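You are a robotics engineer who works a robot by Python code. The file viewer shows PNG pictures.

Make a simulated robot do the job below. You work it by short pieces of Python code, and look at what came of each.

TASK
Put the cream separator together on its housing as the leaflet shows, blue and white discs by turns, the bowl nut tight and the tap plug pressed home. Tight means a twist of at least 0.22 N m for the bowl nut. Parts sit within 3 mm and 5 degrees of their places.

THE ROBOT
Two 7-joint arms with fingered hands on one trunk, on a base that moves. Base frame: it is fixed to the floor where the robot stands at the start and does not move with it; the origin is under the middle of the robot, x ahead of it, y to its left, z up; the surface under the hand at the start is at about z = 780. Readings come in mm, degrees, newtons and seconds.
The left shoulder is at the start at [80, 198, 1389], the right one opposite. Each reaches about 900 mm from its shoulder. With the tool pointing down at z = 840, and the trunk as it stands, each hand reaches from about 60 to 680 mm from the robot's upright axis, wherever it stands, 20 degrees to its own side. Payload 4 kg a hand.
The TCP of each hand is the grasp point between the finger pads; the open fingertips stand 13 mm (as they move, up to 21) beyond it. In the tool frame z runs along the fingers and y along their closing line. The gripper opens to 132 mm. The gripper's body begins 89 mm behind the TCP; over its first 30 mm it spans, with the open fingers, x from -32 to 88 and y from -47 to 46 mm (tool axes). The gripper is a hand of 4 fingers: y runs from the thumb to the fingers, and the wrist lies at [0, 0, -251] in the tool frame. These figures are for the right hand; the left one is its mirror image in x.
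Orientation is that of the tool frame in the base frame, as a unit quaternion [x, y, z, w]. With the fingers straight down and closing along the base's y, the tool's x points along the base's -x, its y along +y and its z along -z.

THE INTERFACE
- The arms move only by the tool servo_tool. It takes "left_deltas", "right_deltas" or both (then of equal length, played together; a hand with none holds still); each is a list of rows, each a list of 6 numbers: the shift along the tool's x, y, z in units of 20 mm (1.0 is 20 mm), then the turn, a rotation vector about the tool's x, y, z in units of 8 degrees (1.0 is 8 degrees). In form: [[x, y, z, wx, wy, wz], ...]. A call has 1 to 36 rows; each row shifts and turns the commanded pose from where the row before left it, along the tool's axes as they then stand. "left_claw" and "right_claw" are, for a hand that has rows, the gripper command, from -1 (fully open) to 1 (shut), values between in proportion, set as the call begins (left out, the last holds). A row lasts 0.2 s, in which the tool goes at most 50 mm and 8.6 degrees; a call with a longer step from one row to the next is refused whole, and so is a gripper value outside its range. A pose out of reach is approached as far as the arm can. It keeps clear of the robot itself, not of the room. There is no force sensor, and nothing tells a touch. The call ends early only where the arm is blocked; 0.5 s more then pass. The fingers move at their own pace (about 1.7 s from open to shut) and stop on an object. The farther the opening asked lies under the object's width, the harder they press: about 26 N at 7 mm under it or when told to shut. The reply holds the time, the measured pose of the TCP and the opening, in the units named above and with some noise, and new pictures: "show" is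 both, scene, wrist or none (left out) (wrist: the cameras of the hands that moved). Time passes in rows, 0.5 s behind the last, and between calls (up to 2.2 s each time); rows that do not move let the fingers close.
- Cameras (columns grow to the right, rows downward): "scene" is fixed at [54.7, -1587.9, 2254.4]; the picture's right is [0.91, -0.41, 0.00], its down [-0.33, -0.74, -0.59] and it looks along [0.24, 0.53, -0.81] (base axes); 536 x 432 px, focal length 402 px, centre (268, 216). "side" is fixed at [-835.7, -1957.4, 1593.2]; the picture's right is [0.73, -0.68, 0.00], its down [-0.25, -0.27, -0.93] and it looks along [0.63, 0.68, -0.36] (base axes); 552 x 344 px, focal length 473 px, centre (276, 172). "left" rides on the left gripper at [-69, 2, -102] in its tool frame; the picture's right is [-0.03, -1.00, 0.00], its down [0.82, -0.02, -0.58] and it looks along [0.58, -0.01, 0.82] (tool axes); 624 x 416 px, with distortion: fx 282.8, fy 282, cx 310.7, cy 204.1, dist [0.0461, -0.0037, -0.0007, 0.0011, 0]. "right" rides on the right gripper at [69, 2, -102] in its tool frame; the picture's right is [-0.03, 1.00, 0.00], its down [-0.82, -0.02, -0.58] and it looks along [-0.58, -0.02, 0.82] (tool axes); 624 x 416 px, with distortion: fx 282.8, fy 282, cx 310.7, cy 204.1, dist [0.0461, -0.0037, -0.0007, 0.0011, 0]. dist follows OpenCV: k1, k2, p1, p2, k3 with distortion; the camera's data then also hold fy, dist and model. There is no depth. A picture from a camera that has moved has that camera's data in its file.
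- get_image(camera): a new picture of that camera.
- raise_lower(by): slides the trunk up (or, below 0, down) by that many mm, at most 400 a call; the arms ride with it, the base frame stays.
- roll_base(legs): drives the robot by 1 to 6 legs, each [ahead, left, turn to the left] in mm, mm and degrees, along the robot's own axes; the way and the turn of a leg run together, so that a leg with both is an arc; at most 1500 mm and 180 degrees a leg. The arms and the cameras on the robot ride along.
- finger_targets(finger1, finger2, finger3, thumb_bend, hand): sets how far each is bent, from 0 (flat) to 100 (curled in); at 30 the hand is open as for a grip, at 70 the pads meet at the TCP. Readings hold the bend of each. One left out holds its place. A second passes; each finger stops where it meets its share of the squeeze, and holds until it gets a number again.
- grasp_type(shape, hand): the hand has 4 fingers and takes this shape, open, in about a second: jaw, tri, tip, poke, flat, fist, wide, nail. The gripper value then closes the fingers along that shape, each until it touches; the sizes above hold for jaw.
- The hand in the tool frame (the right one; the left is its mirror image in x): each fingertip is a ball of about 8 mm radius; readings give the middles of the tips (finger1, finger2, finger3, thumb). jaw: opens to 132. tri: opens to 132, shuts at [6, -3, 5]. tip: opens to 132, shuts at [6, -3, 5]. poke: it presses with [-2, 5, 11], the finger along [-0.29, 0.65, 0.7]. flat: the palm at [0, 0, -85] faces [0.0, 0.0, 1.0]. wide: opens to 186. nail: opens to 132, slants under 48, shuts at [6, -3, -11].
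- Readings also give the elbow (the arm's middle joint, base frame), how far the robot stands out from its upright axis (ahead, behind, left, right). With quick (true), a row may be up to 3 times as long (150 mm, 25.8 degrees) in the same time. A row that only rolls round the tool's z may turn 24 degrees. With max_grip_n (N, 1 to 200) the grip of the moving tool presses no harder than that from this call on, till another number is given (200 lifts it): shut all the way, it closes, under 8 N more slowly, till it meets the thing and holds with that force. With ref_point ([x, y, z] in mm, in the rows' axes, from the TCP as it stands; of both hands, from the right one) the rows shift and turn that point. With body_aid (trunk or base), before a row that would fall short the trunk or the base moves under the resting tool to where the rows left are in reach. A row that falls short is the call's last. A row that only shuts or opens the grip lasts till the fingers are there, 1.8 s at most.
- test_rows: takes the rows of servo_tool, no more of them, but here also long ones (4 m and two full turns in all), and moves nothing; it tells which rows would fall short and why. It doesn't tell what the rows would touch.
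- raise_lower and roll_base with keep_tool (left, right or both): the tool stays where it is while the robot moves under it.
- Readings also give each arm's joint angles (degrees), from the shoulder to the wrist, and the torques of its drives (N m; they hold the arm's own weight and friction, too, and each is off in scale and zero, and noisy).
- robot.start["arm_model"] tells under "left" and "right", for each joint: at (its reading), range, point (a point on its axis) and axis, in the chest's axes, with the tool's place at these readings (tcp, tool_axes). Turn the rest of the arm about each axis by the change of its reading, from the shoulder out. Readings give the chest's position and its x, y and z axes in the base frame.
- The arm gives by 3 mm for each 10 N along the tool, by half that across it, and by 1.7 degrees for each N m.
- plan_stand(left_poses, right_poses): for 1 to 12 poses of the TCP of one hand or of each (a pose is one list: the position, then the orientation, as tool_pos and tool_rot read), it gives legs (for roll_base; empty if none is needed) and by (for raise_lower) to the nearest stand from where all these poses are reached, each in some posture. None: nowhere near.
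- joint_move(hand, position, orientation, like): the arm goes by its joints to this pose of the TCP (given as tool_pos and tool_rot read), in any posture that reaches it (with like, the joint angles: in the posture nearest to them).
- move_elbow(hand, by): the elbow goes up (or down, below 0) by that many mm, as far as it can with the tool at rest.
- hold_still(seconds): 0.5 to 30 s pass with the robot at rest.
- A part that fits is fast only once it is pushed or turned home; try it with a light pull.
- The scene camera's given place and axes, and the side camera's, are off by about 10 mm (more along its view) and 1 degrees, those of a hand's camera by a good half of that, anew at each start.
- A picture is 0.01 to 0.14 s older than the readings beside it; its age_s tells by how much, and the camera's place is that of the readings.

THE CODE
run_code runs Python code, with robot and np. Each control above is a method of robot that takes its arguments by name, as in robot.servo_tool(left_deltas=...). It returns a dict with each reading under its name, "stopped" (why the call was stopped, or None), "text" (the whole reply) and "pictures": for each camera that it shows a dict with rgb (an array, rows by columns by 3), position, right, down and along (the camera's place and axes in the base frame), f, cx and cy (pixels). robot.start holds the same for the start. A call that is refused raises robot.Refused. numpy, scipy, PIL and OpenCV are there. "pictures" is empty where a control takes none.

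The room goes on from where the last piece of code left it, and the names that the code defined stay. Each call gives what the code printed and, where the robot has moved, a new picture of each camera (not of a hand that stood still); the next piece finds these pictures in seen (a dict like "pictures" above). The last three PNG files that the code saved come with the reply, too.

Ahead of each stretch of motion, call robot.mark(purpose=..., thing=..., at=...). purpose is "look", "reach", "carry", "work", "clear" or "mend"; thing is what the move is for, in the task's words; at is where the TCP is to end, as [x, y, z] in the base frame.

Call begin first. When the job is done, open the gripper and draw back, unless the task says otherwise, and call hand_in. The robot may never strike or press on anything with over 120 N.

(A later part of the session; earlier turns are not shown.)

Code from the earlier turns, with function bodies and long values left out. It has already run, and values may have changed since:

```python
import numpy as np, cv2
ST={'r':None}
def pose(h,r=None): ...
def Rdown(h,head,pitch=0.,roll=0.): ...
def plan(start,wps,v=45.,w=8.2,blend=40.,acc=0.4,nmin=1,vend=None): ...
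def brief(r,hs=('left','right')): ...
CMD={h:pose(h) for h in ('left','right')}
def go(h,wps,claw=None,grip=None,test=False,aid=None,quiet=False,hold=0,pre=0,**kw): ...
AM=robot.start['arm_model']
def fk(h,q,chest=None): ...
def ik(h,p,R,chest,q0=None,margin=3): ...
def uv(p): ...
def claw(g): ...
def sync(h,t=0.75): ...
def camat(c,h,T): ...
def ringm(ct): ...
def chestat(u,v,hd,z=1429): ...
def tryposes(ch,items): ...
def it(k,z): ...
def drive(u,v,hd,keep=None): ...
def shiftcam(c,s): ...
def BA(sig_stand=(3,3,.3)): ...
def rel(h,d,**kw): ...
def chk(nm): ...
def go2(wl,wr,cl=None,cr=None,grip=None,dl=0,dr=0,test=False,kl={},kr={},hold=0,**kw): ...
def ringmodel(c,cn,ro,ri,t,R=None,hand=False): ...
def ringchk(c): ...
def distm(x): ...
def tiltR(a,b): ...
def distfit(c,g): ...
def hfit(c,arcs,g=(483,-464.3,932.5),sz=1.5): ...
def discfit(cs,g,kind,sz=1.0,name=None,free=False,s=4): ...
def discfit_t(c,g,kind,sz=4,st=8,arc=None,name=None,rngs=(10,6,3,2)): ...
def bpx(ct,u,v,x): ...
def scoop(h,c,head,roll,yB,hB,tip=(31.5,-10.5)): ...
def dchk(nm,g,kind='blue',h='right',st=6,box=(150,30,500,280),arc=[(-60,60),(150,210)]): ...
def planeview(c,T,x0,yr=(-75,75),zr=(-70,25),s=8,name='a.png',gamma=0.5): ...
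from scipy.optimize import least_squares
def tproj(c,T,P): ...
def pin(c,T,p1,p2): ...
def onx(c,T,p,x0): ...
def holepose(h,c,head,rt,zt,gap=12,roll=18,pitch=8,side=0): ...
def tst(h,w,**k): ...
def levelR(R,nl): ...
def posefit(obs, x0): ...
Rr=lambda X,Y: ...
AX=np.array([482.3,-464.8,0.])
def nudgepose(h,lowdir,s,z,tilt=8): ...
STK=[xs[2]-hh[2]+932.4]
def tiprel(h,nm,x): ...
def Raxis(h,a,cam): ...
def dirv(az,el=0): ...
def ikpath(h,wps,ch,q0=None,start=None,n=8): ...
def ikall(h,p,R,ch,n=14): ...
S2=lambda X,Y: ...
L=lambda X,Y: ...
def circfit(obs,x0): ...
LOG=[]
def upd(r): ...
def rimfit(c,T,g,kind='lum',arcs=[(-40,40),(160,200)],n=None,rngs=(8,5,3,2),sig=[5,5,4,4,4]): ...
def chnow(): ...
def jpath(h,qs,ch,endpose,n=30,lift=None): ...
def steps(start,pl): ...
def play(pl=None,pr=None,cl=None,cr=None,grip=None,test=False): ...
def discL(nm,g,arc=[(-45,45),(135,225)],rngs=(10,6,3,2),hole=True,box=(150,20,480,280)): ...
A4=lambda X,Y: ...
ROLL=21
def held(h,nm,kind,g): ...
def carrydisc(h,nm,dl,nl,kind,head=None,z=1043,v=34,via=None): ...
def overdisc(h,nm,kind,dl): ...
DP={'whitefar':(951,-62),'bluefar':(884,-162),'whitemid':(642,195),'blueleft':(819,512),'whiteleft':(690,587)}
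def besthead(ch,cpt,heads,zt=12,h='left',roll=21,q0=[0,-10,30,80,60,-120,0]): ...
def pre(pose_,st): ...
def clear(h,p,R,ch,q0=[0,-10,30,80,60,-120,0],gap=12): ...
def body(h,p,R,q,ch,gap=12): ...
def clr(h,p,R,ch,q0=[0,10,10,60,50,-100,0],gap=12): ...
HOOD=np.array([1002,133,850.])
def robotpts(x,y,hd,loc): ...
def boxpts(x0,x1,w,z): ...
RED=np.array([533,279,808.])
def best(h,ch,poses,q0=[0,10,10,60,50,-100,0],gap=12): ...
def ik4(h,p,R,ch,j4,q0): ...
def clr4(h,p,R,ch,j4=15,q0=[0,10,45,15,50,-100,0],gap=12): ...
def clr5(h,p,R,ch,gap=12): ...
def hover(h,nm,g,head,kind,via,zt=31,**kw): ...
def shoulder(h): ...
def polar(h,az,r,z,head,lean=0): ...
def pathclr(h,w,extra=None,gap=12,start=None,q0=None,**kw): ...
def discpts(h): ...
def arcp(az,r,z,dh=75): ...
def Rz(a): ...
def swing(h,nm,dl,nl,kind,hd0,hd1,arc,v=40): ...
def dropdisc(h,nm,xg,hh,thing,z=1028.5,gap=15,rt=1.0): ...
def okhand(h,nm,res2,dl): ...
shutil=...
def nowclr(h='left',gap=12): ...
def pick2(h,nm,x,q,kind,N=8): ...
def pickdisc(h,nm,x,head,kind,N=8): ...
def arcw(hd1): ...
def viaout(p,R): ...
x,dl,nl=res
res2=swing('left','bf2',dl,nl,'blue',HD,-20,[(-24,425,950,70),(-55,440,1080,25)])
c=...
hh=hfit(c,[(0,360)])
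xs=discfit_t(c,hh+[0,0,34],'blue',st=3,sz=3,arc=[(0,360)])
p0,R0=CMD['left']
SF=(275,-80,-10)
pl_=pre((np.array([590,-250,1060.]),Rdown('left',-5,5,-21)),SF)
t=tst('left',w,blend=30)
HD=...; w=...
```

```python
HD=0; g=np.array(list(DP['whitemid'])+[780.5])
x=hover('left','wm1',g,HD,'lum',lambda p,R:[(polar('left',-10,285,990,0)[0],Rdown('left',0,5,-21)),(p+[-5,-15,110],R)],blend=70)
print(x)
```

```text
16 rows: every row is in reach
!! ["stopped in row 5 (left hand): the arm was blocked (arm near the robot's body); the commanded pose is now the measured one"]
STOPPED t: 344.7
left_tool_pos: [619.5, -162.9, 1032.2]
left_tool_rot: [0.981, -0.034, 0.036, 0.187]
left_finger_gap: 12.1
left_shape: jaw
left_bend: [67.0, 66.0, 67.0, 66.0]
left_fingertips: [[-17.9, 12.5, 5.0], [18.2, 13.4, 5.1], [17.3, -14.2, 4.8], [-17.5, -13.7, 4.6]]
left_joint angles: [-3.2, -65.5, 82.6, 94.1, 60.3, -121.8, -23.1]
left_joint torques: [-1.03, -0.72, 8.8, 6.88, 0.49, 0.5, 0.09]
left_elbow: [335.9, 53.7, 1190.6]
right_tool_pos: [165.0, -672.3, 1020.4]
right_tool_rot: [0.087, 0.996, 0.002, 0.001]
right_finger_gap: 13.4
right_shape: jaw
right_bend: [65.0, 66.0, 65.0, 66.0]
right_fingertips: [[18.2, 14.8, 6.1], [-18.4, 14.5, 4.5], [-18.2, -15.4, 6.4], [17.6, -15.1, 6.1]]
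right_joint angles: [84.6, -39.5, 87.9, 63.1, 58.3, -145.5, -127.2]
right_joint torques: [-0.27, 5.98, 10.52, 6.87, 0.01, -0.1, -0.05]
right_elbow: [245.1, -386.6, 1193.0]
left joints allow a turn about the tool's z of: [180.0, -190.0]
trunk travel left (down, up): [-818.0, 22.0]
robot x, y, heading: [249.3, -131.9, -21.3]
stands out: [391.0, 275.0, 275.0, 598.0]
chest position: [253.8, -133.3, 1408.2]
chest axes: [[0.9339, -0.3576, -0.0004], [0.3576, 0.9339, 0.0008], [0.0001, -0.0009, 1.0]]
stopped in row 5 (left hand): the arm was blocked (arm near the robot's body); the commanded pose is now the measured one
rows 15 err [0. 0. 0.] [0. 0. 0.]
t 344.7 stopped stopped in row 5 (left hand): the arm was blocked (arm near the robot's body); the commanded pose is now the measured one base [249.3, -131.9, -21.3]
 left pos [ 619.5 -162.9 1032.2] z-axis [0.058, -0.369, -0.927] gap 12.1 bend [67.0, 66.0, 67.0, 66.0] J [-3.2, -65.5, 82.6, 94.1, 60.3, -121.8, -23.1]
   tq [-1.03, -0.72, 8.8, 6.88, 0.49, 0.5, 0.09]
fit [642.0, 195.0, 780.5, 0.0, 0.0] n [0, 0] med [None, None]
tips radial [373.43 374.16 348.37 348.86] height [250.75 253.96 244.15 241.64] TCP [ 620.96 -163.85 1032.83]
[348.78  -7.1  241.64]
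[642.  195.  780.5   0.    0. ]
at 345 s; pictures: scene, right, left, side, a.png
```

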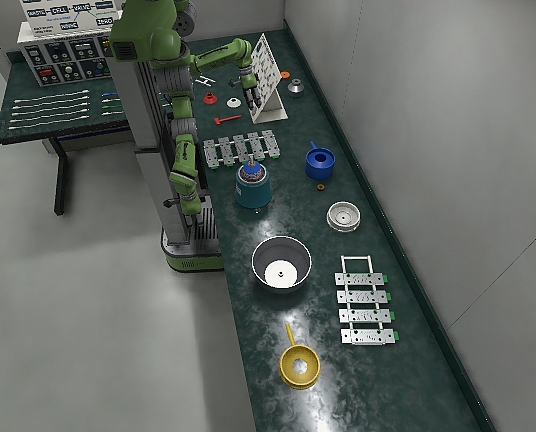

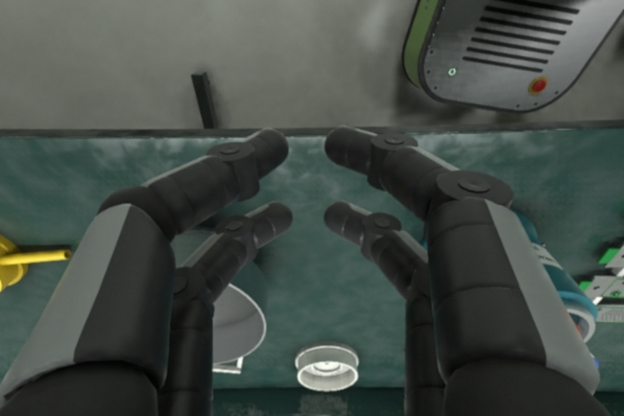

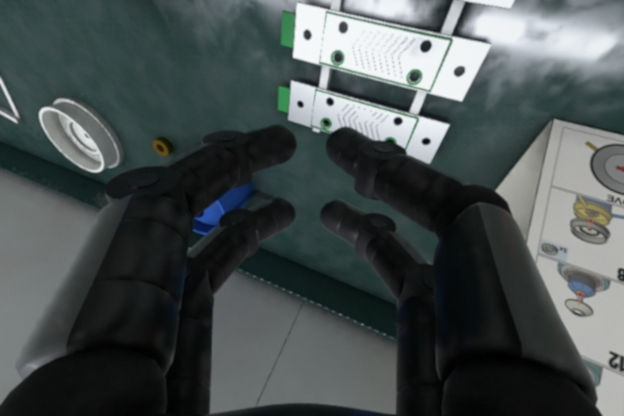

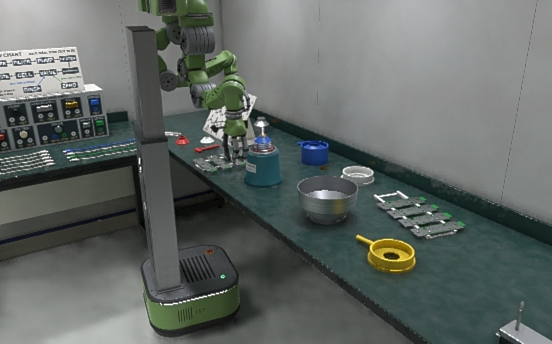

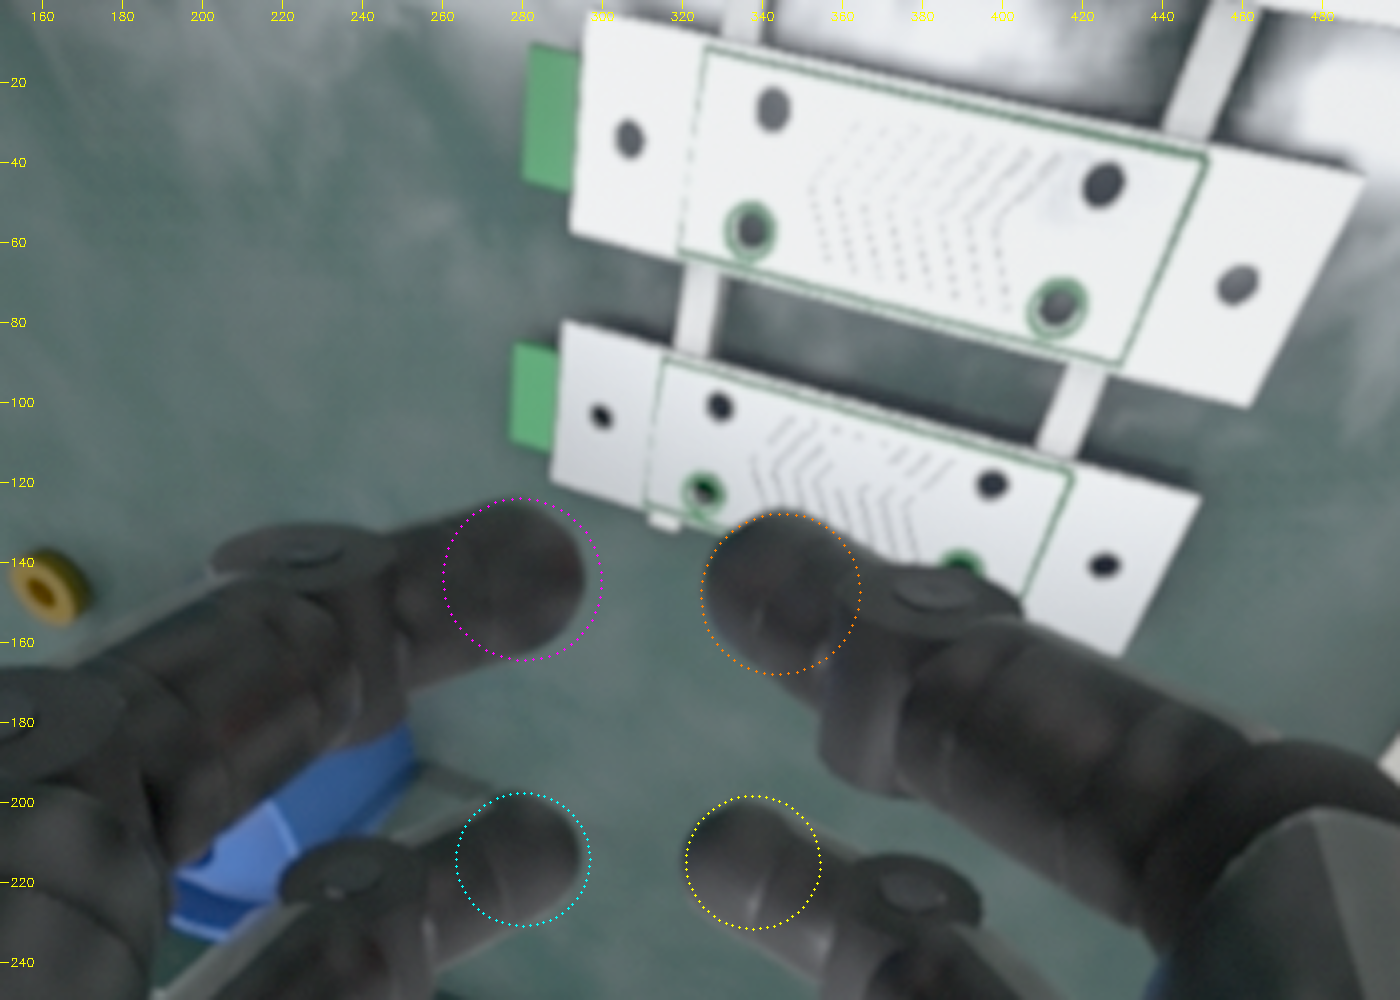

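```python
print(AM['left']['range']);print(shoulder('left'),CMD['left'][0])
def elb(h,q,ch=None):
    ch=ch or chnow();pts=fk(h,q,ch)[0];return Rz(-ch[1]).apply(pts[3]-ch[0])
def trace(h,w,**kw):
    pl=plan(CMD[h],w,**kw);q=np.array(ST['r'][h+'_joint angles'],float);ch=chnow()
    for i,(p,R) in enumerate(pl):
        q,ep,er=ik(h,p,R,ch,q)
        if i%2==0 or i==len(pl)-1: print(i,np.round(p),np.round(q),np.round(elb(h,q)),round(ep,1))
print(elb('left',ST['r']['left_joint angles']), np.round(fk('left',ST['r']['left_joint angles'],chnow())[0]))
q,_,_=ik('left',*CMD['left'],chnow(),[-24.4, -60.4, 88.2, 88.1, 54.7, -121.4, -5.1]);print(q,elb('left',q))
p,R=holepose('left',g,HD,-1.5,31,roll=ROLL)
w=[(np.array([665,-70,915.]),Rdown('left',0,5,-21)),(p+[-5,-15,90],R),(p+[0,0,28],R),(p,R,14)]
trace('left',w,blend=70);print(pathclr('left',w,blend=70));print(tst('left',w,blend=70))
```

```text
[[-107.0, 107.0], [-66.0, 124.0], [-26.0, 95.0], [2.0, 147.0], [-164.0, 164.0], [-164.0, 164.0], [-172.0, 172.0]]
[ 397.52   23.08 1408.4 ] [ 619.5 -162.9 1032.2]
[   8.64  201.68 -219.57] [[ 397.   23. 1508.]
 [ 398.   23. 1408.]
 [ 259.   86. 1338.]
 [ 335.   51. 1189.]
 [ 430.    8. 1191.]
 [ 606.  -72. 1266.]
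 [ 610.  -98. 1201.]
 [ 620. -165. 1033.]]
[  -2.83  -61.94   77.79   97.36   62.44 -125.02  -20.52] [   9.99  201.16 -230.71]
0 [ 623. -156. 1024.] [  -1.  -63.   78.   96.   61. -123.  -24.] [   7.  199. -229.] 0.0
2 [ 643. -114.  971.] [  10.  -62.   75.   89.   58. -115.  -40.] [   5.  185. -234.] 0.0
4 [661. -46. 921.] [  26.  -57.   72.   80.   58. -112.  -58.] [  21.  170. -244.] 0.0
6 [660.  42. 914.] [  46.  -54.   75.   72.   62. -120.  -72.] [  48.  168. -242.] 0.0
8 [656. 130. 911.] [  61.  -45.   79.   59.   65. -127.  -83.] [  79.  200. -239.] 0.0
10 [658. 182. 858.] [  68.  -29.   63.   53.   60. -123.  -94.] [  94.  238. -265.] 0.0
12 [659. 185. 823.] [  68.  -24.   57.   50.   56. -116.  -99.] [  97.  245. -275.] 0.0
leaf 42 part 9 at row 13/13
13 rows: every row is in reach
at 345 s; pictures: scene, side
```

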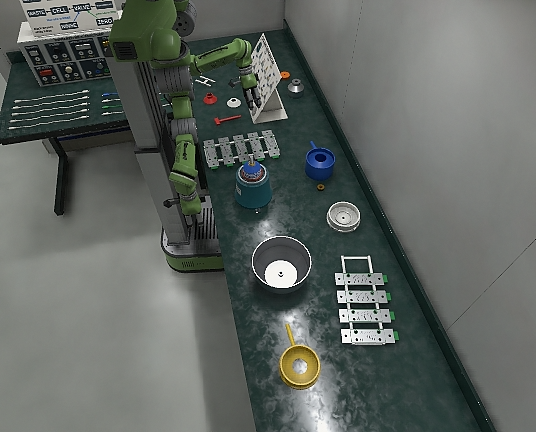

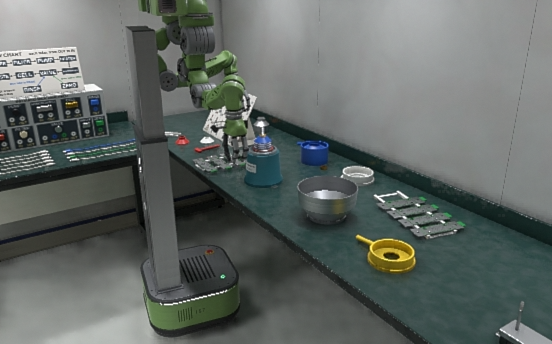

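```python
def ikj(h,p,R,ch,j,val,q0,margin=1):
    m=AM[h];lo=np.array(m['range'])[:,0]+margin;hi=np.array(m['range'])[:,1]-margin
    q0=np.clip(np.array(q0,float),lo+.1,hi-.1);Rm0=R.as_matrix()
    def f(q):
        pts,Rm=fk(h,q,ch)
        return np.concatenate([pts[-1]-p,200*cv2.Rodrigues(Rm@Rm0.T)[0].ravel(),[2*(q[j]-val)],0.001*(q-q0)])
    s=least_squares(f,q0,bounds=(lo,hi),max_nfev=80);e=f(s.x);return s.x,np.linalg.norm(e[:6])
q=np.array(ST['r']['left_joint angles'])
for P,R_ in [CMD['left'],(np.array([665,-70,915.]),Rdown('left',0,5,-21)),(np.array([660,40,915.]),R)]:
    print(P)
    for j2 in (-65,-55,-45,-30,-15,0,15,30,50):
        qq,e=ikj('left',P,R_,chnow(),1,j2,q if j2==-65 else qq);print('  ',np.round(qq),round(e,1),np.round(elb('left',qq)))
for l in LOG[-40:]:
    a=[s for s in l.split('\n') if s.startswith(('left_joint angles','left_tool_pos','t:'))];print(a)
```

```text
[ 619.5 -162.9 1032.2]
   [  -3.  -65.   81.   95.   61. -122.  -23.] 0.0 [   7.  201. -222.]
   [  -3.  -55.   69.  103.   67. -131.  -15.] 0.0 [  16.  201. -250.]
   [  -3.  -45.   56.  111.   73. -140.   -7.] 0.0 [  28.  200. -276.]
   [  -3.  -30.   36.  124.   87. -155.    8.] 0.0 [  46.  199. -309.]
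   [  -3.  -16.   11.  139.   94. -163.   16.] 6.3 [  52.  199. -332.]
   [  -3.   -6.   -7.  146.   95. -163.   16.] 13.1 [  59.  199. -339.]
   [  -2.    1.  -15.  146.   96. -163.   16.] 26.5 [  74.  198. -339.]
   [  -1.    8.  -24.  146.   98. -163.   15.] 42.9 [  90.  198. -337.]
   [  -2.   10.  -25.  146.   97. -163.   16.] 46.6 [  97.  197. -337.]
[665. -70. 915.]
   [  21.  -65.   86.   67.   52. -101.  -61.] 0.0 [  24.  178. -214.]
   [  21.  -55.   70.   80.   56. -109.  -54.] 0.0 [  21.  176. -250.]
   [  21.  -45.   53.   93.   60. -117.  -48.] 0.0 [  21.  177. -280.]
   [  21.  -30.   27.  110.   66. -126.  -41.] 0.0 [  26.  178. -315.]
   [  21.  -15.    0.  125.   70. -132.  -36.] 0.0 [  29.  179. -334.]
   [  21.   -2.  -25.  137.   70. -133.  -35.] 2.0 [  32.  181. -334.]
   [  20.    2.  -25.  135.   76. -140.  -29.] 14.9 [  53.  188. -336.]
   [  20.    5.  -25.  132.   81. -147.  -23.] 27.3 [  72.  196. -337.]
   [  20.   10.  -25.  128.   89. -156.  -15.] 43.3 [  96.  205. -337.]
[660.  40. 915.]
   [  45.  -65.   94.   56.   56. -109.  -80.] 0.6 [  51.  171. -201.]
   [  45.  -55.   77.   71.   62. -119.  -72.] 0.0 [  48.  168. -239.]
   [  45.  -45.   59.   85.   68. -129.  -65.] 0.0 [  48.  167. -273.]
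   [  45.  -30.   33.  103.   77. -141.  -53.] 0.0 [  51.  170. -311.]
   [  45.  -15.    6.  120.   84. -149.  -45.] 0.0 [  54.  174. -333.]
   [  45.   -0.  -23.  134.   85. -151.  -44.] 0.0 [  54.  174. -336.]
   [  45.    4.  -25.  132.   93. -159.  -36.] 11.9 [  68.  188. -337.]
   [  45.    7.  -25.  130.   97. -163.  -32.] 21.6 [  78.  198. -337.]
   [  44.    9.  -25.  126.   97. -163.  -32.] 34.1 [  90.  210. -337.]
['t: 239.6', 'left_tool_pos: [440.3, -258.5, 1065.6]', 'left_joint angles: [5.8, -41.1, 86.1, 72.4, 71.2, -160.9, -25.0]']
['t: 241.2', 'left_tool_pos: [440.1, -258.6, 1065.8]', 'left_joint angles: [5.8, -41.2, 86.1, 72.5, 71.2, -160.9, -25.0]']
['t: 245.8', 'left_tool_pos: [641.4, -363.9, 1041.3]', 'left_joint angles: [-16.7, -11.2, 67.1, 55.7, 36.2, -116.8, 20.2]']
['t: 249.6', 'left_tool_pos: [838.1, -190.7, 1042.6]', 'left_joint angles: [-16.7, -11.3, 67.2, 55.8, 36.2, -116.9, 20.2]']
['t: 255.4', 'left_tool_pos: [686.3, 607.8, 825.2]', 'left_joint angles: [91.1, -0.1, 37.0, 42.9, 18.9, -67.4, -3.7]']
['t: 256.9', 'left_tool_pos: [695.2, 611.6, 805.9]', 'left_joint angles: [90.0, 4.9, 32.3, 38.5, 16.8, -62.7, -3.4]']
['t: 258.9', 'left_tool_pos: [695.0, 611.2, 804.5]', 'left_joint angles: [90.0, 4.8, 32.2, 38.6, 16.8, -62.4, -3.5]']
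['t: 260.1', 'left_tool_pos: [694.3, 609.3, 822.5]', 'left_joint angles: [90.0, 1.6, 36.1, 41.4, 17.9, -66.6, -2.2]']
['t: 262.4', 'left_tool_pos: [700.1, 604.8, 876.6]', 'left_joint angles: [93.6, -1.4, 45.5, 43.3, 33.0, -81.6, -1.3]']
['t: 267.3', 'left_tool_pos: [908.1, 72.5, 1137.2]', 'left_joint angles: [21.8, -25.4, 89.4, 62.7, 58.9, -136.2, 40.3]']
['t: 271.7', 'left_tool_pos: [500.6, -481.5, 1062.9]', 'left_joint angles: [-59.2, 20.1, 54.4, 33.4, 37.6, -105.9, 29.4]']
['t: 273.3', 'left_tool_pos: [499.4, -484.1, 1048.6]', 'left_joint angles: [-58.5, 17.5, 53.5, 35.7, 37.5, -101.2, 26.8]']
['t: 274.7', 'left_tool_pos: [501.2, -484.3, 1048.1]', 'left_joint angles: [-58.5, 17.3, 53.7, 35.8, 37.6, -101.3, 26.8]']
['t: 282.8', 'left_tool_pos: [833.9, 524.8, 821.0]', 'left_joint angles: [81.3, 16.7, 29.1, 32.1, 43.9, -81.5, -59.1]']
['t: 284.1', 'left_tool_pos: [837.5, 524.2, 805.9]', 'left_joint angles: [80.8, 21.6, 24.3, 26.8, 42.3, -75.3, -62.9]']
['t: 286.4', 'left_tool_pos: [838.9, 525.7, 803.5]', 'left_joint angles: [80.9, 22.0, 23.7, 26.5, 42.4, -74.7, -63.4]']
['t: 287.5', 'left_tool_pos: [837.8, 524.6, 821.4]', 'left_joint angles: [80.9, 18.6, 28.9, 27.0, 42.9, -77.4, -61.6]']
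['t: 292.5', 'left_tool_pos: [910.2, 74.8, 1142.1]', 'left_joint angles: [25.2, -26.0, 95.9, 54.2, 63.4, -134.4, 11.2]']
['t: 297.2', 'left_tool_pos: [502.5, -483.3, 1067.2]', 'left_joint angles: [-61.5, 17.2, 62.0, 26.6, 29.5, -100.9, 28.1]']
['t: 298.5', 'left_tool_pos: [501.1, -480.6, 1052.9]', 'left_joint angles: [-60.7, 10.6, 63.5, 31.6, 29.4, -95.3, 25.5]']
['t: 299.8', 'left_tool_pos: [501.0, -480.4, 1053.0]', 'left_joint angles: [-60.7, 10.6, 63.5, 31.6, 29.4, -95.3, 25.5]']
['t: 303.7', 'left_tool_pos: [799.4, -128.8, 1090.4]', 'left_joint angles: [-25.1, -20.9, 96.1, 36.7, 30.8, -139.6, 116.7]']
['t: 305.8', 'left_tool_pos: [851.1, -239.7, 1089.8]', 'left_joint angles: [-25.1, -21.3, 96.2, 37.2, 30.6, -139.2, 116.3]']
['t: 309.3', 'left_tool_pos: [934.9, -49.6, 822.1]', 'left_joint angles: [3.3, 14.0, 42.2, 16.3, 9.3, -97.5, 132.1]']
['t: 310.8', 'left_tool_pos: [932.4, -41.7, 805.2]', 'left_joint angles: [4.3, 15.8, 38.2, 16.1, 7.5, -93.7, 130.5]']
['t: 312.9', 'left_tool_pos: [934.1, -41.6, 803.7]', 'left_joint angles: [4.2, 16.1, 37.6, 16.0, 7.2, -93.3, 130.7]']
['t: 314.3', 'left_tool_pos: [932.5, -42.0, 826.2]', 'left_joint angles: [4.1, 12.6, 44.5, 14.9, 8.7, -96.4, 131.1]']
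['t: 320.3', 'left_tool_pos: [498.8, -480.5, 1067.5]', 'left_joint angles: [-68.8, -33.6, 90.3, 58.0, 40.4, -113.7, 34.3]']
['t: 321.6', 'left_tool_pos: [500.4, -481.5, 1048.7]', 'left_joint angles: [-67.6, -34.9, 87.6, 59.9, 39.9, -109.1, 31.3]']
['t: 323.2', 'left_tool_pos: [500.2, -481.4, 1048.9]', 'left_joint angles: [-67.6, -34.9, 87.6, 59.9, 40.0, -109.1, 31.3]']
['t: 327.4', 'left_tool_pos: [896.2, -144.5, 823.2]', 'left_joint angles: [-3.8, -25.3, 59.5, 47.1, 10.5, -73.1, 35.3]']
['t: 328.9', 'left_tool_pos: [903.3, -145.6, 805.7]', 'left_joint angles: [-3.4, -21.7, 56.2, 44.4, 9.6, -70.1, 34.2]']
['t: 330.8', 'left_tool_pos: [903.7, -146.0, 804.0]', 'left_joint angles: [-3.4, -21.5, 55.8, 44.3, 9.3, -69.4, 34.1]']
['t: 331.9', 'left_tool_pos: [900.6, -145.5, 823.6]', 'left_joint angles: [-3.4, -24.1, 59.6, 44.9, 10.2, -72.0, 34.6]']
['t: 336.2', 'left_tool_pos: [493.3, -488.7, 1065.5]', 'left_joint angles: [-67.3, -29.2, 86.1, 58.8, 45.9, -116.0, 14.3]']
['t: 337.2', 'left_tool_pos: [489.0, -481.5, 1060.8]', 'left_joint angles: [-66.4, -35.4, 83.5, 67.0, 44.1, -108.4, 9.6]']
['t: 338.5', 'left_tool_pos: [489.0, -481.3, 1061.2]', 'left_joint angles: [-66.4, -35.4, 83.6, 67.0, 44.2, -108.4, 9.6]']
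['t: 340.7', 'left_tool_pos: [688.9, -288.3, 1060.2]', 'left_joint angles: [-24.3, -60.3, 88.3, 87.9, 54.9, -121.4, -5.1]']
['t: 342.5', 'left_tool_pos: [585.6, -246.3, 1062.7]', 'left_joint angles: [-24.4, -60.4, 88.2, 88.1, 54.7, -121.4, -5.1]']
['t: 344.7', 'left_tool_pos: [619.5, -162.9, 1032.2]', 'left_joint angles: [-3.2, -65.5, 82.6, 94.1, 60.3, -121.8, -23.1]']
at 345 s; pictures: none, as the robot has not moved
```

```python
robot.mark(purpose='reach',thing='white disc',at=[float(v) for v in p-[0,0,19]])
r=upd(robot.move_elbow(hand='left',by=-70));brief(r,('left',));print(pose('left')[0]-CMD['left'][0],elb('left',r['left_joint angles']))
CMD['left']=pose('left')
w=[(np.array([665,-70,915.]),Rdown('left',0,5,-21)),(p+[-5,-15,90],R),(p+[0,0,28],R),(p,R,14)]
trace('left',w,blend=70);print(pathclr('left',w,blend=70))
if r['stopped'] is None and r['left_joint angles'][1]>-50:
    x=hover('left','wm1',g,HD,'lum',lambda p,R:[(np.array([665,-70,915.]),Rdown('left',0,5,-21)),(p+[-5,-15,90],R)],blend=70)
```

```text
t 345.7 stopped None base [249.3, -131.9, -21.3]
 left pos [ 619.5 -162.9 1032.3] z-axis [0.058, -0.369, -0.927] gap 12.1 bend [67.0, 66.0, 67.0, 66.0] J [-3.3, -65.5, 82.6, 94.1, 60.3, -121.8, -23.1]
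   tq [-0.54, -0.62, 8.87, 6.7, 0.55, 0.46, 0.01]
[0.  0.  0.1] [   8.65  201.8  -219.57]
0 [ 623. -156. 1024.] [  -1.  -63.   78.   96.   61. -123.  -24.] [   7.  199. -229.] 0.0
2 [ 643. -114.  971.] [  10.  -62.   76.   89.   58. -115.  -40.] [   5.  185. -234.] 0.0
4 [661. -46. 921.] [  26.  -57.   72.   80.   58. -112.  -58.] [  21.  170. -244.] 0.0
6 [660.  42. 914.] [  46.  -54.   75.   72.   62. -120.  -72.] [  48.  168. -242.] 0.0
8 [656. 130. 911.] [  61.  -45.   79.   59.   64. -127.  -83.] [  79.  200. -239.] 0.0
10 [658. 182. 858.] [  67.  -29.   64.   53.   60. -123.  -94.] [  94.  238. -265.] 0.0
12 [659. 185. 823.] [  68.  -24.   57.   50.   56. -116.  -99.] [  97.  245. -275.] 0.0
leaf 42 part 9 at row 13/13
at 346 s; pictures: scene, side
```

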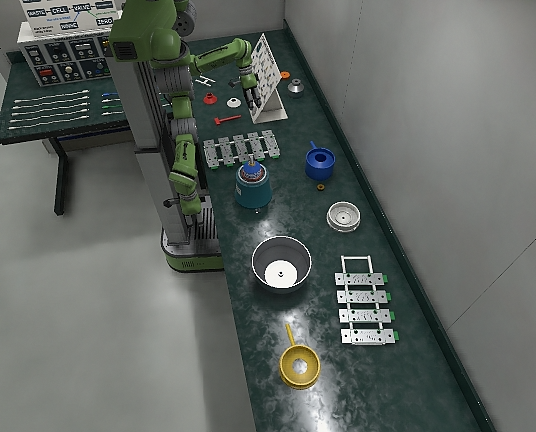

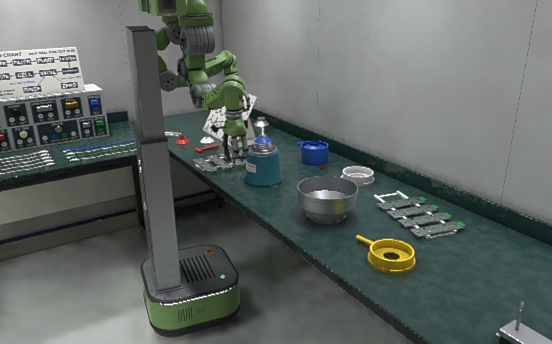

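```python
print(LOG[-1]); print(LOG[-2][-600:])
```

```text
t: 345.7
left_tool_pos: [619.5, -162.9, 1032.3]
left_tool_rot: [0.981, -0.034, 0.036, 0.187]
left_finger_gap: 12.1
left_shape: jaw
left_bend: [67.0, 66.0, 67.0, 66.0]
left_fingertips: [[-17.9, 12.5, 5.0], [18.2, 13.4, 5.1], [17.3, -14.2, 4.8], [-17.5, -13.7, 4.6]]
left_joint angles: [-3.3, -65.5, 82.6, 94.1, 60.3, -121.8, -23.1]
left_joint torques: [-0.54, -0.62, 8.87, 6.7, 0.55, 0.46, 0.01]
left_elbow: [336.5, 54.9, 1188.0]
right_tool_pos: [164.9, -672.1, 1020.6]
right_tool_rot: [0.087, 0.996, 0.001, 0.001]
right_finger_gap: 13.4
right_shape: jaw
right_bend: [65.0, 66.0, 65.0, 66.0]
right_fingertips: [[18.2, 14.8, 6.1], [-18.4, 14.5, 4.5], [-18.2, -15.4, 6.4], [17.6, -15.1, 6.1]]
right_joint angles: [84.6, -39.5, 87.9, 63.1, 58.4, -145.6, -127.2]
right_joint torques: [-0.35, 5.61, 10.42, 7.01, -0.03, -0.17, -0.08]
right_elbow: [245.1, -386.6, 1193.0]
trunk travel left (down, up): [-818.0, 22.0]
robot x, y, heading: [249.3, -131.9, -21.3]
stands out: [391.0, 275.0, 275.0, 598.0]
chest position: [253.7, -133.0, 1408.3]
chest axes: [[0.9339, -0.3576, -0.0003], [0.3576, 0.9339, 0.0006], [0.0, -0.0007, 1.0]]
: [84.6, -39.5, 87.9, 63.1, 58.3, -145.5, -127.2]
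right_joint torques: [-0.27, 5.98, 10.52, 6.87, 0.01, -0.1, -0.05]
right_elbow: [245.1, -386.6, 1193.0]
left joints allow a turn about the tool's z of: [180.0, -190.0]
trunk travel left (down, up): [-818.0, 22.0]
robot x, y, heading: [249.3, -131.9, -21.3]
stands out: [391.0, 275.0, 275.0, 598.0]
chest position: [253.8, -133.3, 1408.2]
chest axes: [[0.9339, -0.3576, -0.0004], [0.3576, 0.9339, 0.0008], [0.0001, -0.0009, 1.0]]
stopped in row 5 (left hand): the arm was blocked (arm near the robot's body); the commanded pose is now the measured one
at 346 s; pictures: none, as the robot has not moved
```

```python
w=[(np.array([680,-160,935.]),Rdown('left',0,5,-21))]
trace('left',w);print(pathclr('left',w));print(tst('left',w))
robot.mark(purpose='mend',thing='left arm posture',at=[680.,-160.,935.])
r=go('left',w,quiet=True);brief(r,('left',));print(elb('left',r['left_joint angles']))
if r['stopped'] is None:
    r=upd(robot.move_elbow(hand='left',by=-80));brief(r,('left',));print(pose('left')[0]-CMD['left'][0],elb('left',r['left_joint angles']))
```

```text
0 [ 625. -163. 1023.] [  -2.  -63.   80.   94.   60. -121.  -24.] [  11.  201. -227.] 0.0
2 [ 660. -161.  967.] [   0.  -57.   79.   79.   53. -109.  -34.] [  32.  197. -233.] 0.0
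4 [ 680. -160.  935.] [   2.  -53.   78.   71.   50. -102.  -39.] [  48.  197. -238.] 0.0
leaf 91 part 9 at row 5/5
5 rows: every row is in reach
t 347.3 stopped None base [249.3, -131.9, -21.3]
 left pos [ 683.5 -160.5  935.7] z-axis [0.083, -0.357, -0.931] gap 12.1 bend [67.0, 66.0, 67.0, 66.0] J [1.4, -46.7, 68.6, 78.4, 52.1, -107.1, -36.1]
   tq [-0.94, 1.37, 9.34, 6.96, 0.5, 0.51, 0.06]
[  51.47  197.18 -257.45]
t 348.7 stopped None base [249.3, -131.9, -21.3]
 left pos [ 683.4 -160.5  935.6] z-axis [0.083, -0.357, -0.931] gap 12.1 bend [67.0, 66.0, 67.0, 66.0] J [1.3, -46.7, 68.6, 78.4, 52.1, -107.1, -36.1]
   tq [-0.55, 1.79, 9.5, 6.86, 0.6, 0.46, 0.03]
[ 3.4 -0.5  0.6] [  51.47  197.22 -257.45]
at 349 s; pictures: scene, left, side
```

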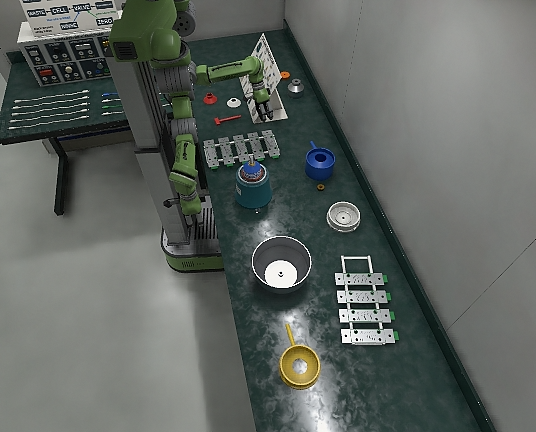

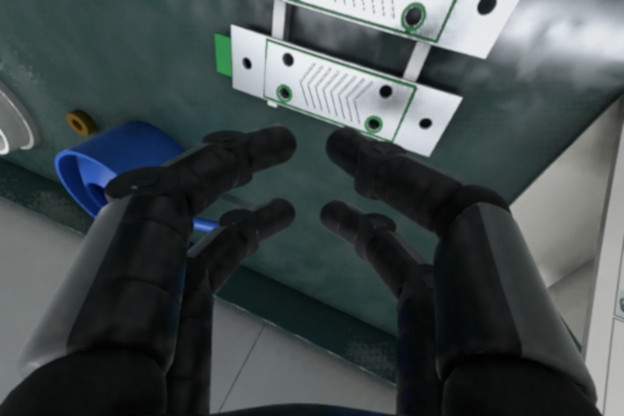

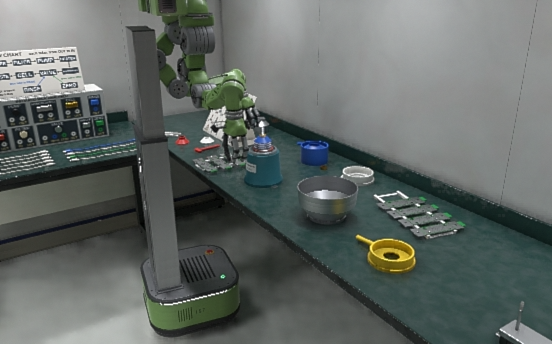

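```python
print(uv(np.array(ST['r']['robot x, y, heading'][:2]+[0])))
for st in [(175,-80,-10),(190,-100,-10),(150,-100,-10)]:
    ch=chestat(*st,z=1408);print(st)
    q=np.array(ST['r']['left_joint angles'])
    for nm,P,R_ in [('cor',np.array([655,0,910.]),R),('hover',p,R),('cor',np.array([655,0,910.]),R),('mid',np.array([620,-250,1060.]),R),('drop',np.array([500,-481,1067.]),R),('red',np.array([533,279,830.]),Rdown('left',0))]:
        q,ep,er=ik('left',P,R_,ch,q);pts=fk('left',q,ch)[0]
        print('  ',nm,np.round(q),round(ep,1),'J3pt',np.round(Rz(-ch[1]).apply(pts[2]-ch[0])),round(clr('left',P,R_,ch,q)[0]))
```

```text
[269.89 -81.91   0.  ]
(175, -80, -10)
   cor [  29.  -33.   66.   63.   60. -115.  -58.] 0.0 J3pt [  -3.  154. -141.] 59
   hover [  55.   -7.   46.   44.   56. -110.  -91.] 0.0 J3pt [  66.  181. -166.] 42
   cor [  29.  -31.   61.   68.   61. -118.  -56.] 0.0 J3pt [   3.  157. -145.] 59
   mid [ -13.  -29.   83.   63.   58. -124.   -9.] 0.0 J3pt [  -3.  217. -146.] 231
   drop [ -47.    1.   71.   39.   39. -110.   13.] 0.0 J3pt [  80.  195. -168.] 433
   red [  66.  -28.   54.   63.   34. -108. -101.] 0.0 J3pt [  46.  126. -148.] 174
(190, -100, -10)
   cor [  33.  -34.   66.   65.   61. -118.  -61.] 0.0 J3pt [  -2.  147. -139.] 59
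   hover [  59.   -6.   45.   43.   56. -112.  -93.] 0.0 J3pt [  69.  183. -167.] 42
   cor [  33.  -32.   62.   69.   62. -120.  -59.] 0.0 J3pt [   2.  149. -142.] 59
   mid [ -11.  -36.   85.   67.   59. -125.  -10.] 0.0 J3pt [ -19.  217. -136.] 231
   drop [ -47.   -5.   72.   47.   41. -114.   15.] 0.0 J3pt [  67.  209. -167.] 425
   red [  70.  -25.   51.   64.   35. -109. -104.] 0.0 J3pt [  53.  131. -152.] 174
(150, -100, -10)
   cor [  30.  -24.   61.   60.   61. -117.  -59.] 0.0 J3pt [  18.  163. -153.] 59
   hover [  55.    3.   36.   42.   55. -110.  -91.] 0.0 J3pt [  83.  206. -167.] 42
   cor [  30.  -23.   58.   63.   62. -119.  -57.] 0.0 J3pt [  22.  165. -155.] 59
   mid [  -9.  -25.   80.   60.   60. -126.  -11.] 0.0 J3pt [   9.  209. -153.] 231
   drop [ -43.    1.   70.   42.   41. -111.   10.] 0.0 J3pt [  80.  196. -168.] 444
   red [  65.  -20.   51.   59.   34. -108.  -99.] 0.0 J3pt [  52.  145. -157.] 174
at 349 s; pictures: none, as the robot has not moved
```

```python
robot.mark(purpose='reach',thing='white disc',at=[float(v) for v in p-[0,0,19]])
r=drive(140,-100,-10);print(CMD['left'][0],pose('left')[0])
w=[(np.array([635,-10,915.]),Rdown('left',0,5,-21)),(p+[-5,-15,90],R),(p+[0,0,28],R),(p,R,14)]
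trace('left',w,blend=70);print(pathclr('left',w,blend=70))
x=hover('left','wm1',g,HD,'lum',lambda p,R:[(np.array([635,-10,915.]),Rdown('left',0,5,-21)),(p+[-5,-15,90],R)],blend=70)
```

```text
leg [-124.66645123106365, -40.69846321663683, 0.3000000000000007]
t 350.6 stopped None base [123.9, -126.6, -20.6]
 left pos [ 550.1 -155.1  936.6] z-axis [0.087, -0.357, -0.93] gap 12.1 bend [67.0, 66.0, 67.0, 66.0] J [1.3, -46.6, 68.5, 78.3, 52.0, -106.9, -36.1]
   tq [-0.57, 2.51, 9.65, 6.18, 0.53, 0.46, 0.05]
 right pos [  36.  -667.9 1019.8] z-axis [0.006, 0.001, -1.0] gap 13.4 bend [65.0, 66.0, 65.0, 66.0] J [84.6, -39.5, 87.9, 63.1, 58.4, -145.6, -127.2]
   tq [-0.91, 6.34, 10.6, 6.94, -0.04, -0.04, -0.01]
wanted [ 118.35 -124.88] -21.0
[ 550.44 -155.32  936.61] [ 550.1 -155.1  936.6]
0 [ 556. -146.  935.] [   3.  -45.   69.   77.   53. -108.  -38.] [  57.  197. -258.] 0.0
2 [592. -84. 926.] [  16.  -41.   70.   69.   57. -111.  -49.] [  81.  199. -256.] 0.0
4 [629.  -4. 917.] [  30.  -31.   70.   57.   60. -115.  -60.] [ 117.  220. -252.] 0.0
6 [645.  84. 914.] [  42.  -22.   69.   46.   62. -119.  -70.] [ 140.  254. -243.] 0.0
8 [655. 169. 896.] [  52.   -7.   57.   41.   62. -121.  -80.] [ 159.  302. -246.] 0.0
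10 [659. 185. 834.] [  54.    4.   40.   38.   55. -109.  -90.] [ 168.  321. -264.] 0.0
11 [659. 185. 823.] [  54.    5.   38.   37.   54. -107.  -92.] [ 170.  323. -265.] 0.0
leaf 42 part 9 at row 12/12
14 rows: every row is in reach
!! ["stopped in row 3 (left hand): the arm was blocked (arm near the robot's body); the commanded pose is now the measured one"]
STOPPED t: 351.9
left_tool_pos: [563.6, -140.0, 932.8]
left_tool_rot: [0.983, -0.008, 0.045, 0.18]
left_finger_gap: 12.1
left_shape: jaw
left_bend: [67.0, 66.0, 67.0, 66.0]
left_fingertips: [[-17.9, 12.5, 5.0], [18.2, 13.4, 5.1], [17.3, -14.2, 4.8], [-17.5, -13.7, 4.6]]
left_joint angles: [4.9, -44.8, 67.0, 79.0, 54.1, -109.9, -37.7]
left_joint torques: [-0.25, 1.51, 9.63, 6.66, 0.65, 0.49, 0.0]
left_elbow: [249.7, 36.5, 1142.7]
right_tool_pos: [38.8, -669.1, 1020.4]
right_tool_rot: [0.085, 0.996, 0.002, 0.001]
right_finger_gap: 13.4
right_shape: jaw
right_bend: [65.0, 66.0, 65.0, 66.0]
right_fingertips: [[18.2, 14.8, 6.1], [-18.4, 14.5, 4.5], [-18.2, -15.4, 6.4], [17.6, -15.1, 6.1]]
right_joint angles: [84.6, -40.4, 90.0, 61.8, 58.2, -145.4, -127.3]
right_joint torques: [-0.11, 6.24, 10.15, 6.64, 0.04, -0.13, -0.07]
right_elbow: [117.6, -378.2, 1194.7]
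left joints allow a turn about the tool's z of: [140.0, -220.0]
trunk travel left (down, up): [-813.0, 27.0]
robot x, y, heading: [124.3, -126.6, -20.6]
stands out: [453.0, 275.0, 284.0, 598.0]
chest position: [122.5, -129.8, 1404.7]
chest axes: [[0.9353, -0.3539, -0.0002], [0.3539, 0.9353, 0.0009], [-0.0002, -0.0009, 1.0]]
stopped in row 3 (left hand): the arm was blocked (arm near the robot's body); the commanded pose is now the measured one
rows 12 err [0. 0. 0.] [0. 0. 0.]
t 351.9 stopped stopped in row 3 (left hand): the arm was blocked (arm near the robot's body); the commanded pose is now the measured one base [124.3, -126.6, -20.6]
 left pos [ 563.6 -140.   932.8] z-axis [0.086, -0.354, -0.931] gap 12.1 bend [67.0, 66.0, 67.0, 66.0] J [4.9, -44.8, 67.0, 79.0, 54.1, -109.9, -37.7]
   tq [-0.25, 1.51, 9.63, 6.66, 0.65, 0.49, 0.0]
fit [642.0, 195.0, 780.5, 0.0, 0.0] n [0, 0] med [None, None]
tips radial [360.83 353.69 328.23 336.84] height [150.6  154.12 144.51 141.7 ] TCP [ 562.5  -139.    932.94]
[325.97 -84.9  141.7 ]
at 352 s; pictures: scene, right, left, side, a.png
```

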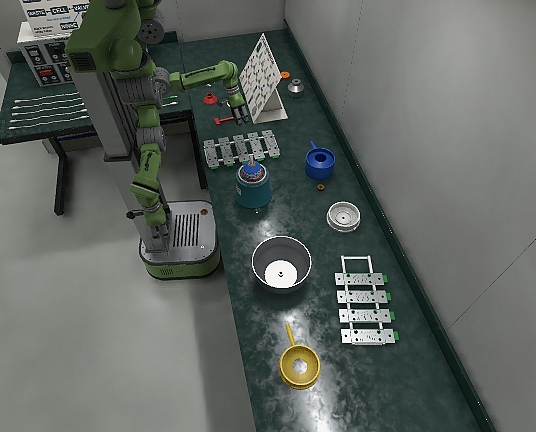

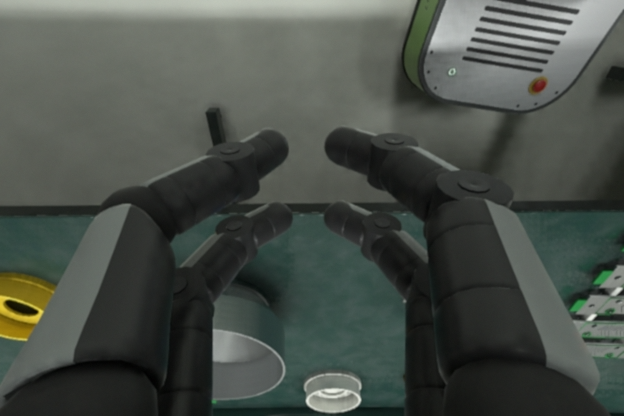

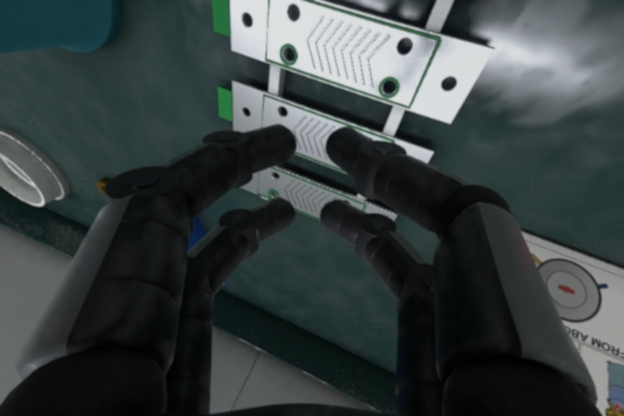

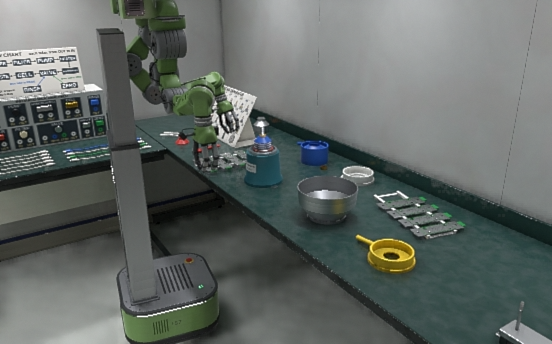

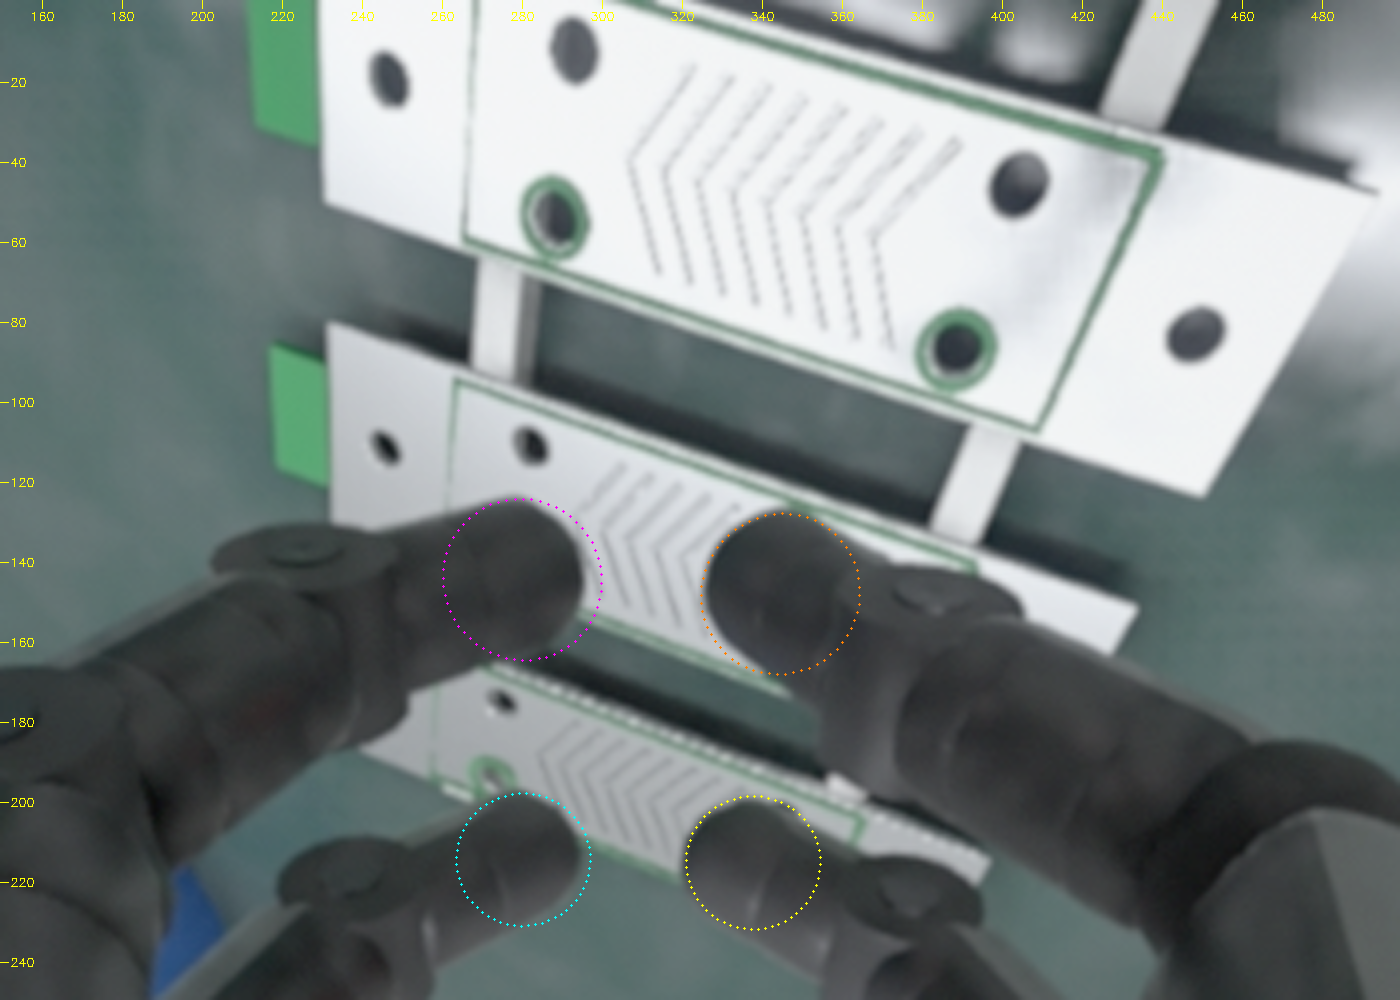

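```python
def backx(q):
    a=np.radians(q[0]);return 80-(167*np.sin(np.radians(-q[1]))+65)*np.cos(a)-55*np.sin(a)
def trace(h,w,step=2,start=None,q0=None,ch=None,**kw):
    pl=plan(start or CMD[h],w,**kw);q=np.array(ST['r'][h+'_joint angles'] if q0 is None else q0,float);ch=ch or chnow()
    for i,(p,R) in enumerate(pl):
        q,ep,er=ik(h,p,R,ch,q)
        if i%step==0 or i==len(pl)-1: print(i,np.round(p),np.round(q),'back %.0f'%backx(q) if q[0]>2 else '', 'ERR %.1f'%(ep+er) if ep+er>0.5 else '')
    return q
w=[(np.array([690,-185,890.]),Rdown('left',0,5,-21)),(np.array([680,-10,885.]),R),(p+[-3,-15,65],R),(p+[0,0,28],R),(p,R,14)]
trace('left',w,1,blend=50);print(pathclr('left',w,blend=50))
```

```text
0 [ 573. -143.  930.] [   5.  -42.   67.   76.   54. -109.  -38.] back -100 
1 [ 596. -152.  922.] [   4.  -36.   66.   69.   53. -107.  -39.] back -87 
2 [ 632. -164.  910.] [   4.  -27.   63.   60.   51. -104.  -41.] back -63 
3 [ 671. -172.  896.] [   5.  -16.   58.   52.   50. -101.  -44.] back -35 
4 [ 687. -137.  889.] [  10.  -14.   57.   49.   51. -101.  -50.] back -32 
5 [685. -95. 887.] [  16.  -16.   58.   50.   53. -104.  -54.] back -41 
6 [682. -53. 886.] [  22.  -17.   60.   49.   55. -106.  -59.] back -47 
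7 [679. -10. 886.] [  28.  -18.   62.   47.   56. -108.  -64.] back -48 
8 [674.  32. 886.] [  34.  -17.   61.   47.   58. -111.  -68.] back -45 
9 [669.  74. 886.] [  40.  -15.   60.   46.   59. -115.  -72.] back -38 
10 [663. 116. 887.] [  46.  -12.   59.   44.   60. -117.  -76.] back -29 
11 [658. 158. 884.] [  51.   -8.   57.   41.   60. -118.  -80.] back -17 
12 [658. 182. 857.] [  54.   -1.   50.   37.   57. -114.  -87.] back -5 
13 [659. 185. 833.] [  54.    2.   45.   35.   55. -109.  -91.] back 0 
14 [659. 185. 823.] [  54.    3.   42.   34.   54. -107.  -93.] back 3 
leaf 24 part 9 at row 7/15
at 352 s; pictures: none, as the robot has not moved
```

```python
via=lambda p,R:[(np.array([690,-190,885.]),Rdown('left',0,5,-21),36),(np.array([664,-50,875.]),R,36),(p+[-3,-25,55],R,36)]
w=via(p,R)+[(p+[0,0,28],R),(p,R,14)]
trace('left',w,1,blend=50);print(pathclr('left',w,blend=50))
x=hover('left','wm1',g,HD,'lum',via,blend=50)
```

```text
0 [ 573. -144.  929.] [   5.  -42.   67.   76.   54. -109.  -38.] back -100 
1 [ 596. -153.  920.] [   4.  -36.   66.   69.   52. -107.  -39.] back -87 
2 [ 626. -165.  909.] [   4.  -28.   64.   60.   51. -104.  -41.] back -67 
3 [ 657. -176.  897.] [   4.  -20.   62.   52.   49. -100.  -44.] back -45 
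4 [ 682. -164.  885.] [  6. -15.  62.  43.  48. -96. -49.] back -33 
5 [ 679. -130.  881.] [ 11. -17.  63.  44.  50. -98. -53.] back -43 
6 [673. -96. 878.] [  16.  -20.   63.   47.   52. -100.  -56.] back -52 
7 [667. -62. 876.] [  21.  -22.   64.   47.   53. -102.  -60.] back -58 
8 [664. -28. 876.] [  26.  -23.   66.   46.   54. -104.  -64.] back -61 
9 [662.   7. 876.] [  31.  -22.   65.   46.   55. -107.  -68.] back -57 
10 [661.  41. 876.] [  36.  -20.   64.   45.   57. -109.  -71.] back -51 
11 [659.  75. 877.] [  41.  -18.   63.   43.   58. -112.  -75.] back -44 
12 [658. 110. 877.] [  45.  -14.   62.   40.   58. -113.  -78.] back -34 
13 [657. 146. 875.] [  50.  -10.   59.   38.   59. -115.  -82.] back -22 
14 [658. 178. 857.] [  53.   -2.   50.   37.   57. -113.  -87.] back -7 
15 [659. 185. 833.] [  54.    2.   45.   35.   55. -109.  -91.] back 0 
16 [659. 185. 823.] [  54.    3.   43.   34.   54. -106.  -93.] back 2 
leaf 30 part 9 at row 9/17
18 rows: every row is in reach
rows 17 err [-0.24 -2.02  0.28] [ 0.    0.21 -0.05]
t 356.4 stopped None base [124.3, -126.6, -20.6]
 left pos [658.9 183.2 823. ] z-axis [0.078, -0.358, -0.93] gap 12.1 bend [67.0, 66.0, 67.0, 66.0] J [54.2, 3.7, 37.8, 39.6, 54.8, -108.5, -91.4]
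   tq [-0.3, 10.57, 10.32, 6.22, 0.65, 0.12, 0.09]
fit [640.79, 195.09, 780.37, -0.05, -0.61] n [42, 32] med [0.15, 0.23]
tips radial [23.92 43.39 35.53  1.05] height [40.55 43.76 34.08 31.57] TCP [658.26 184.61 822.57]
[-0.7   0.78 31.57]
at 356 s; pictures: scene, left, side, a.png
```

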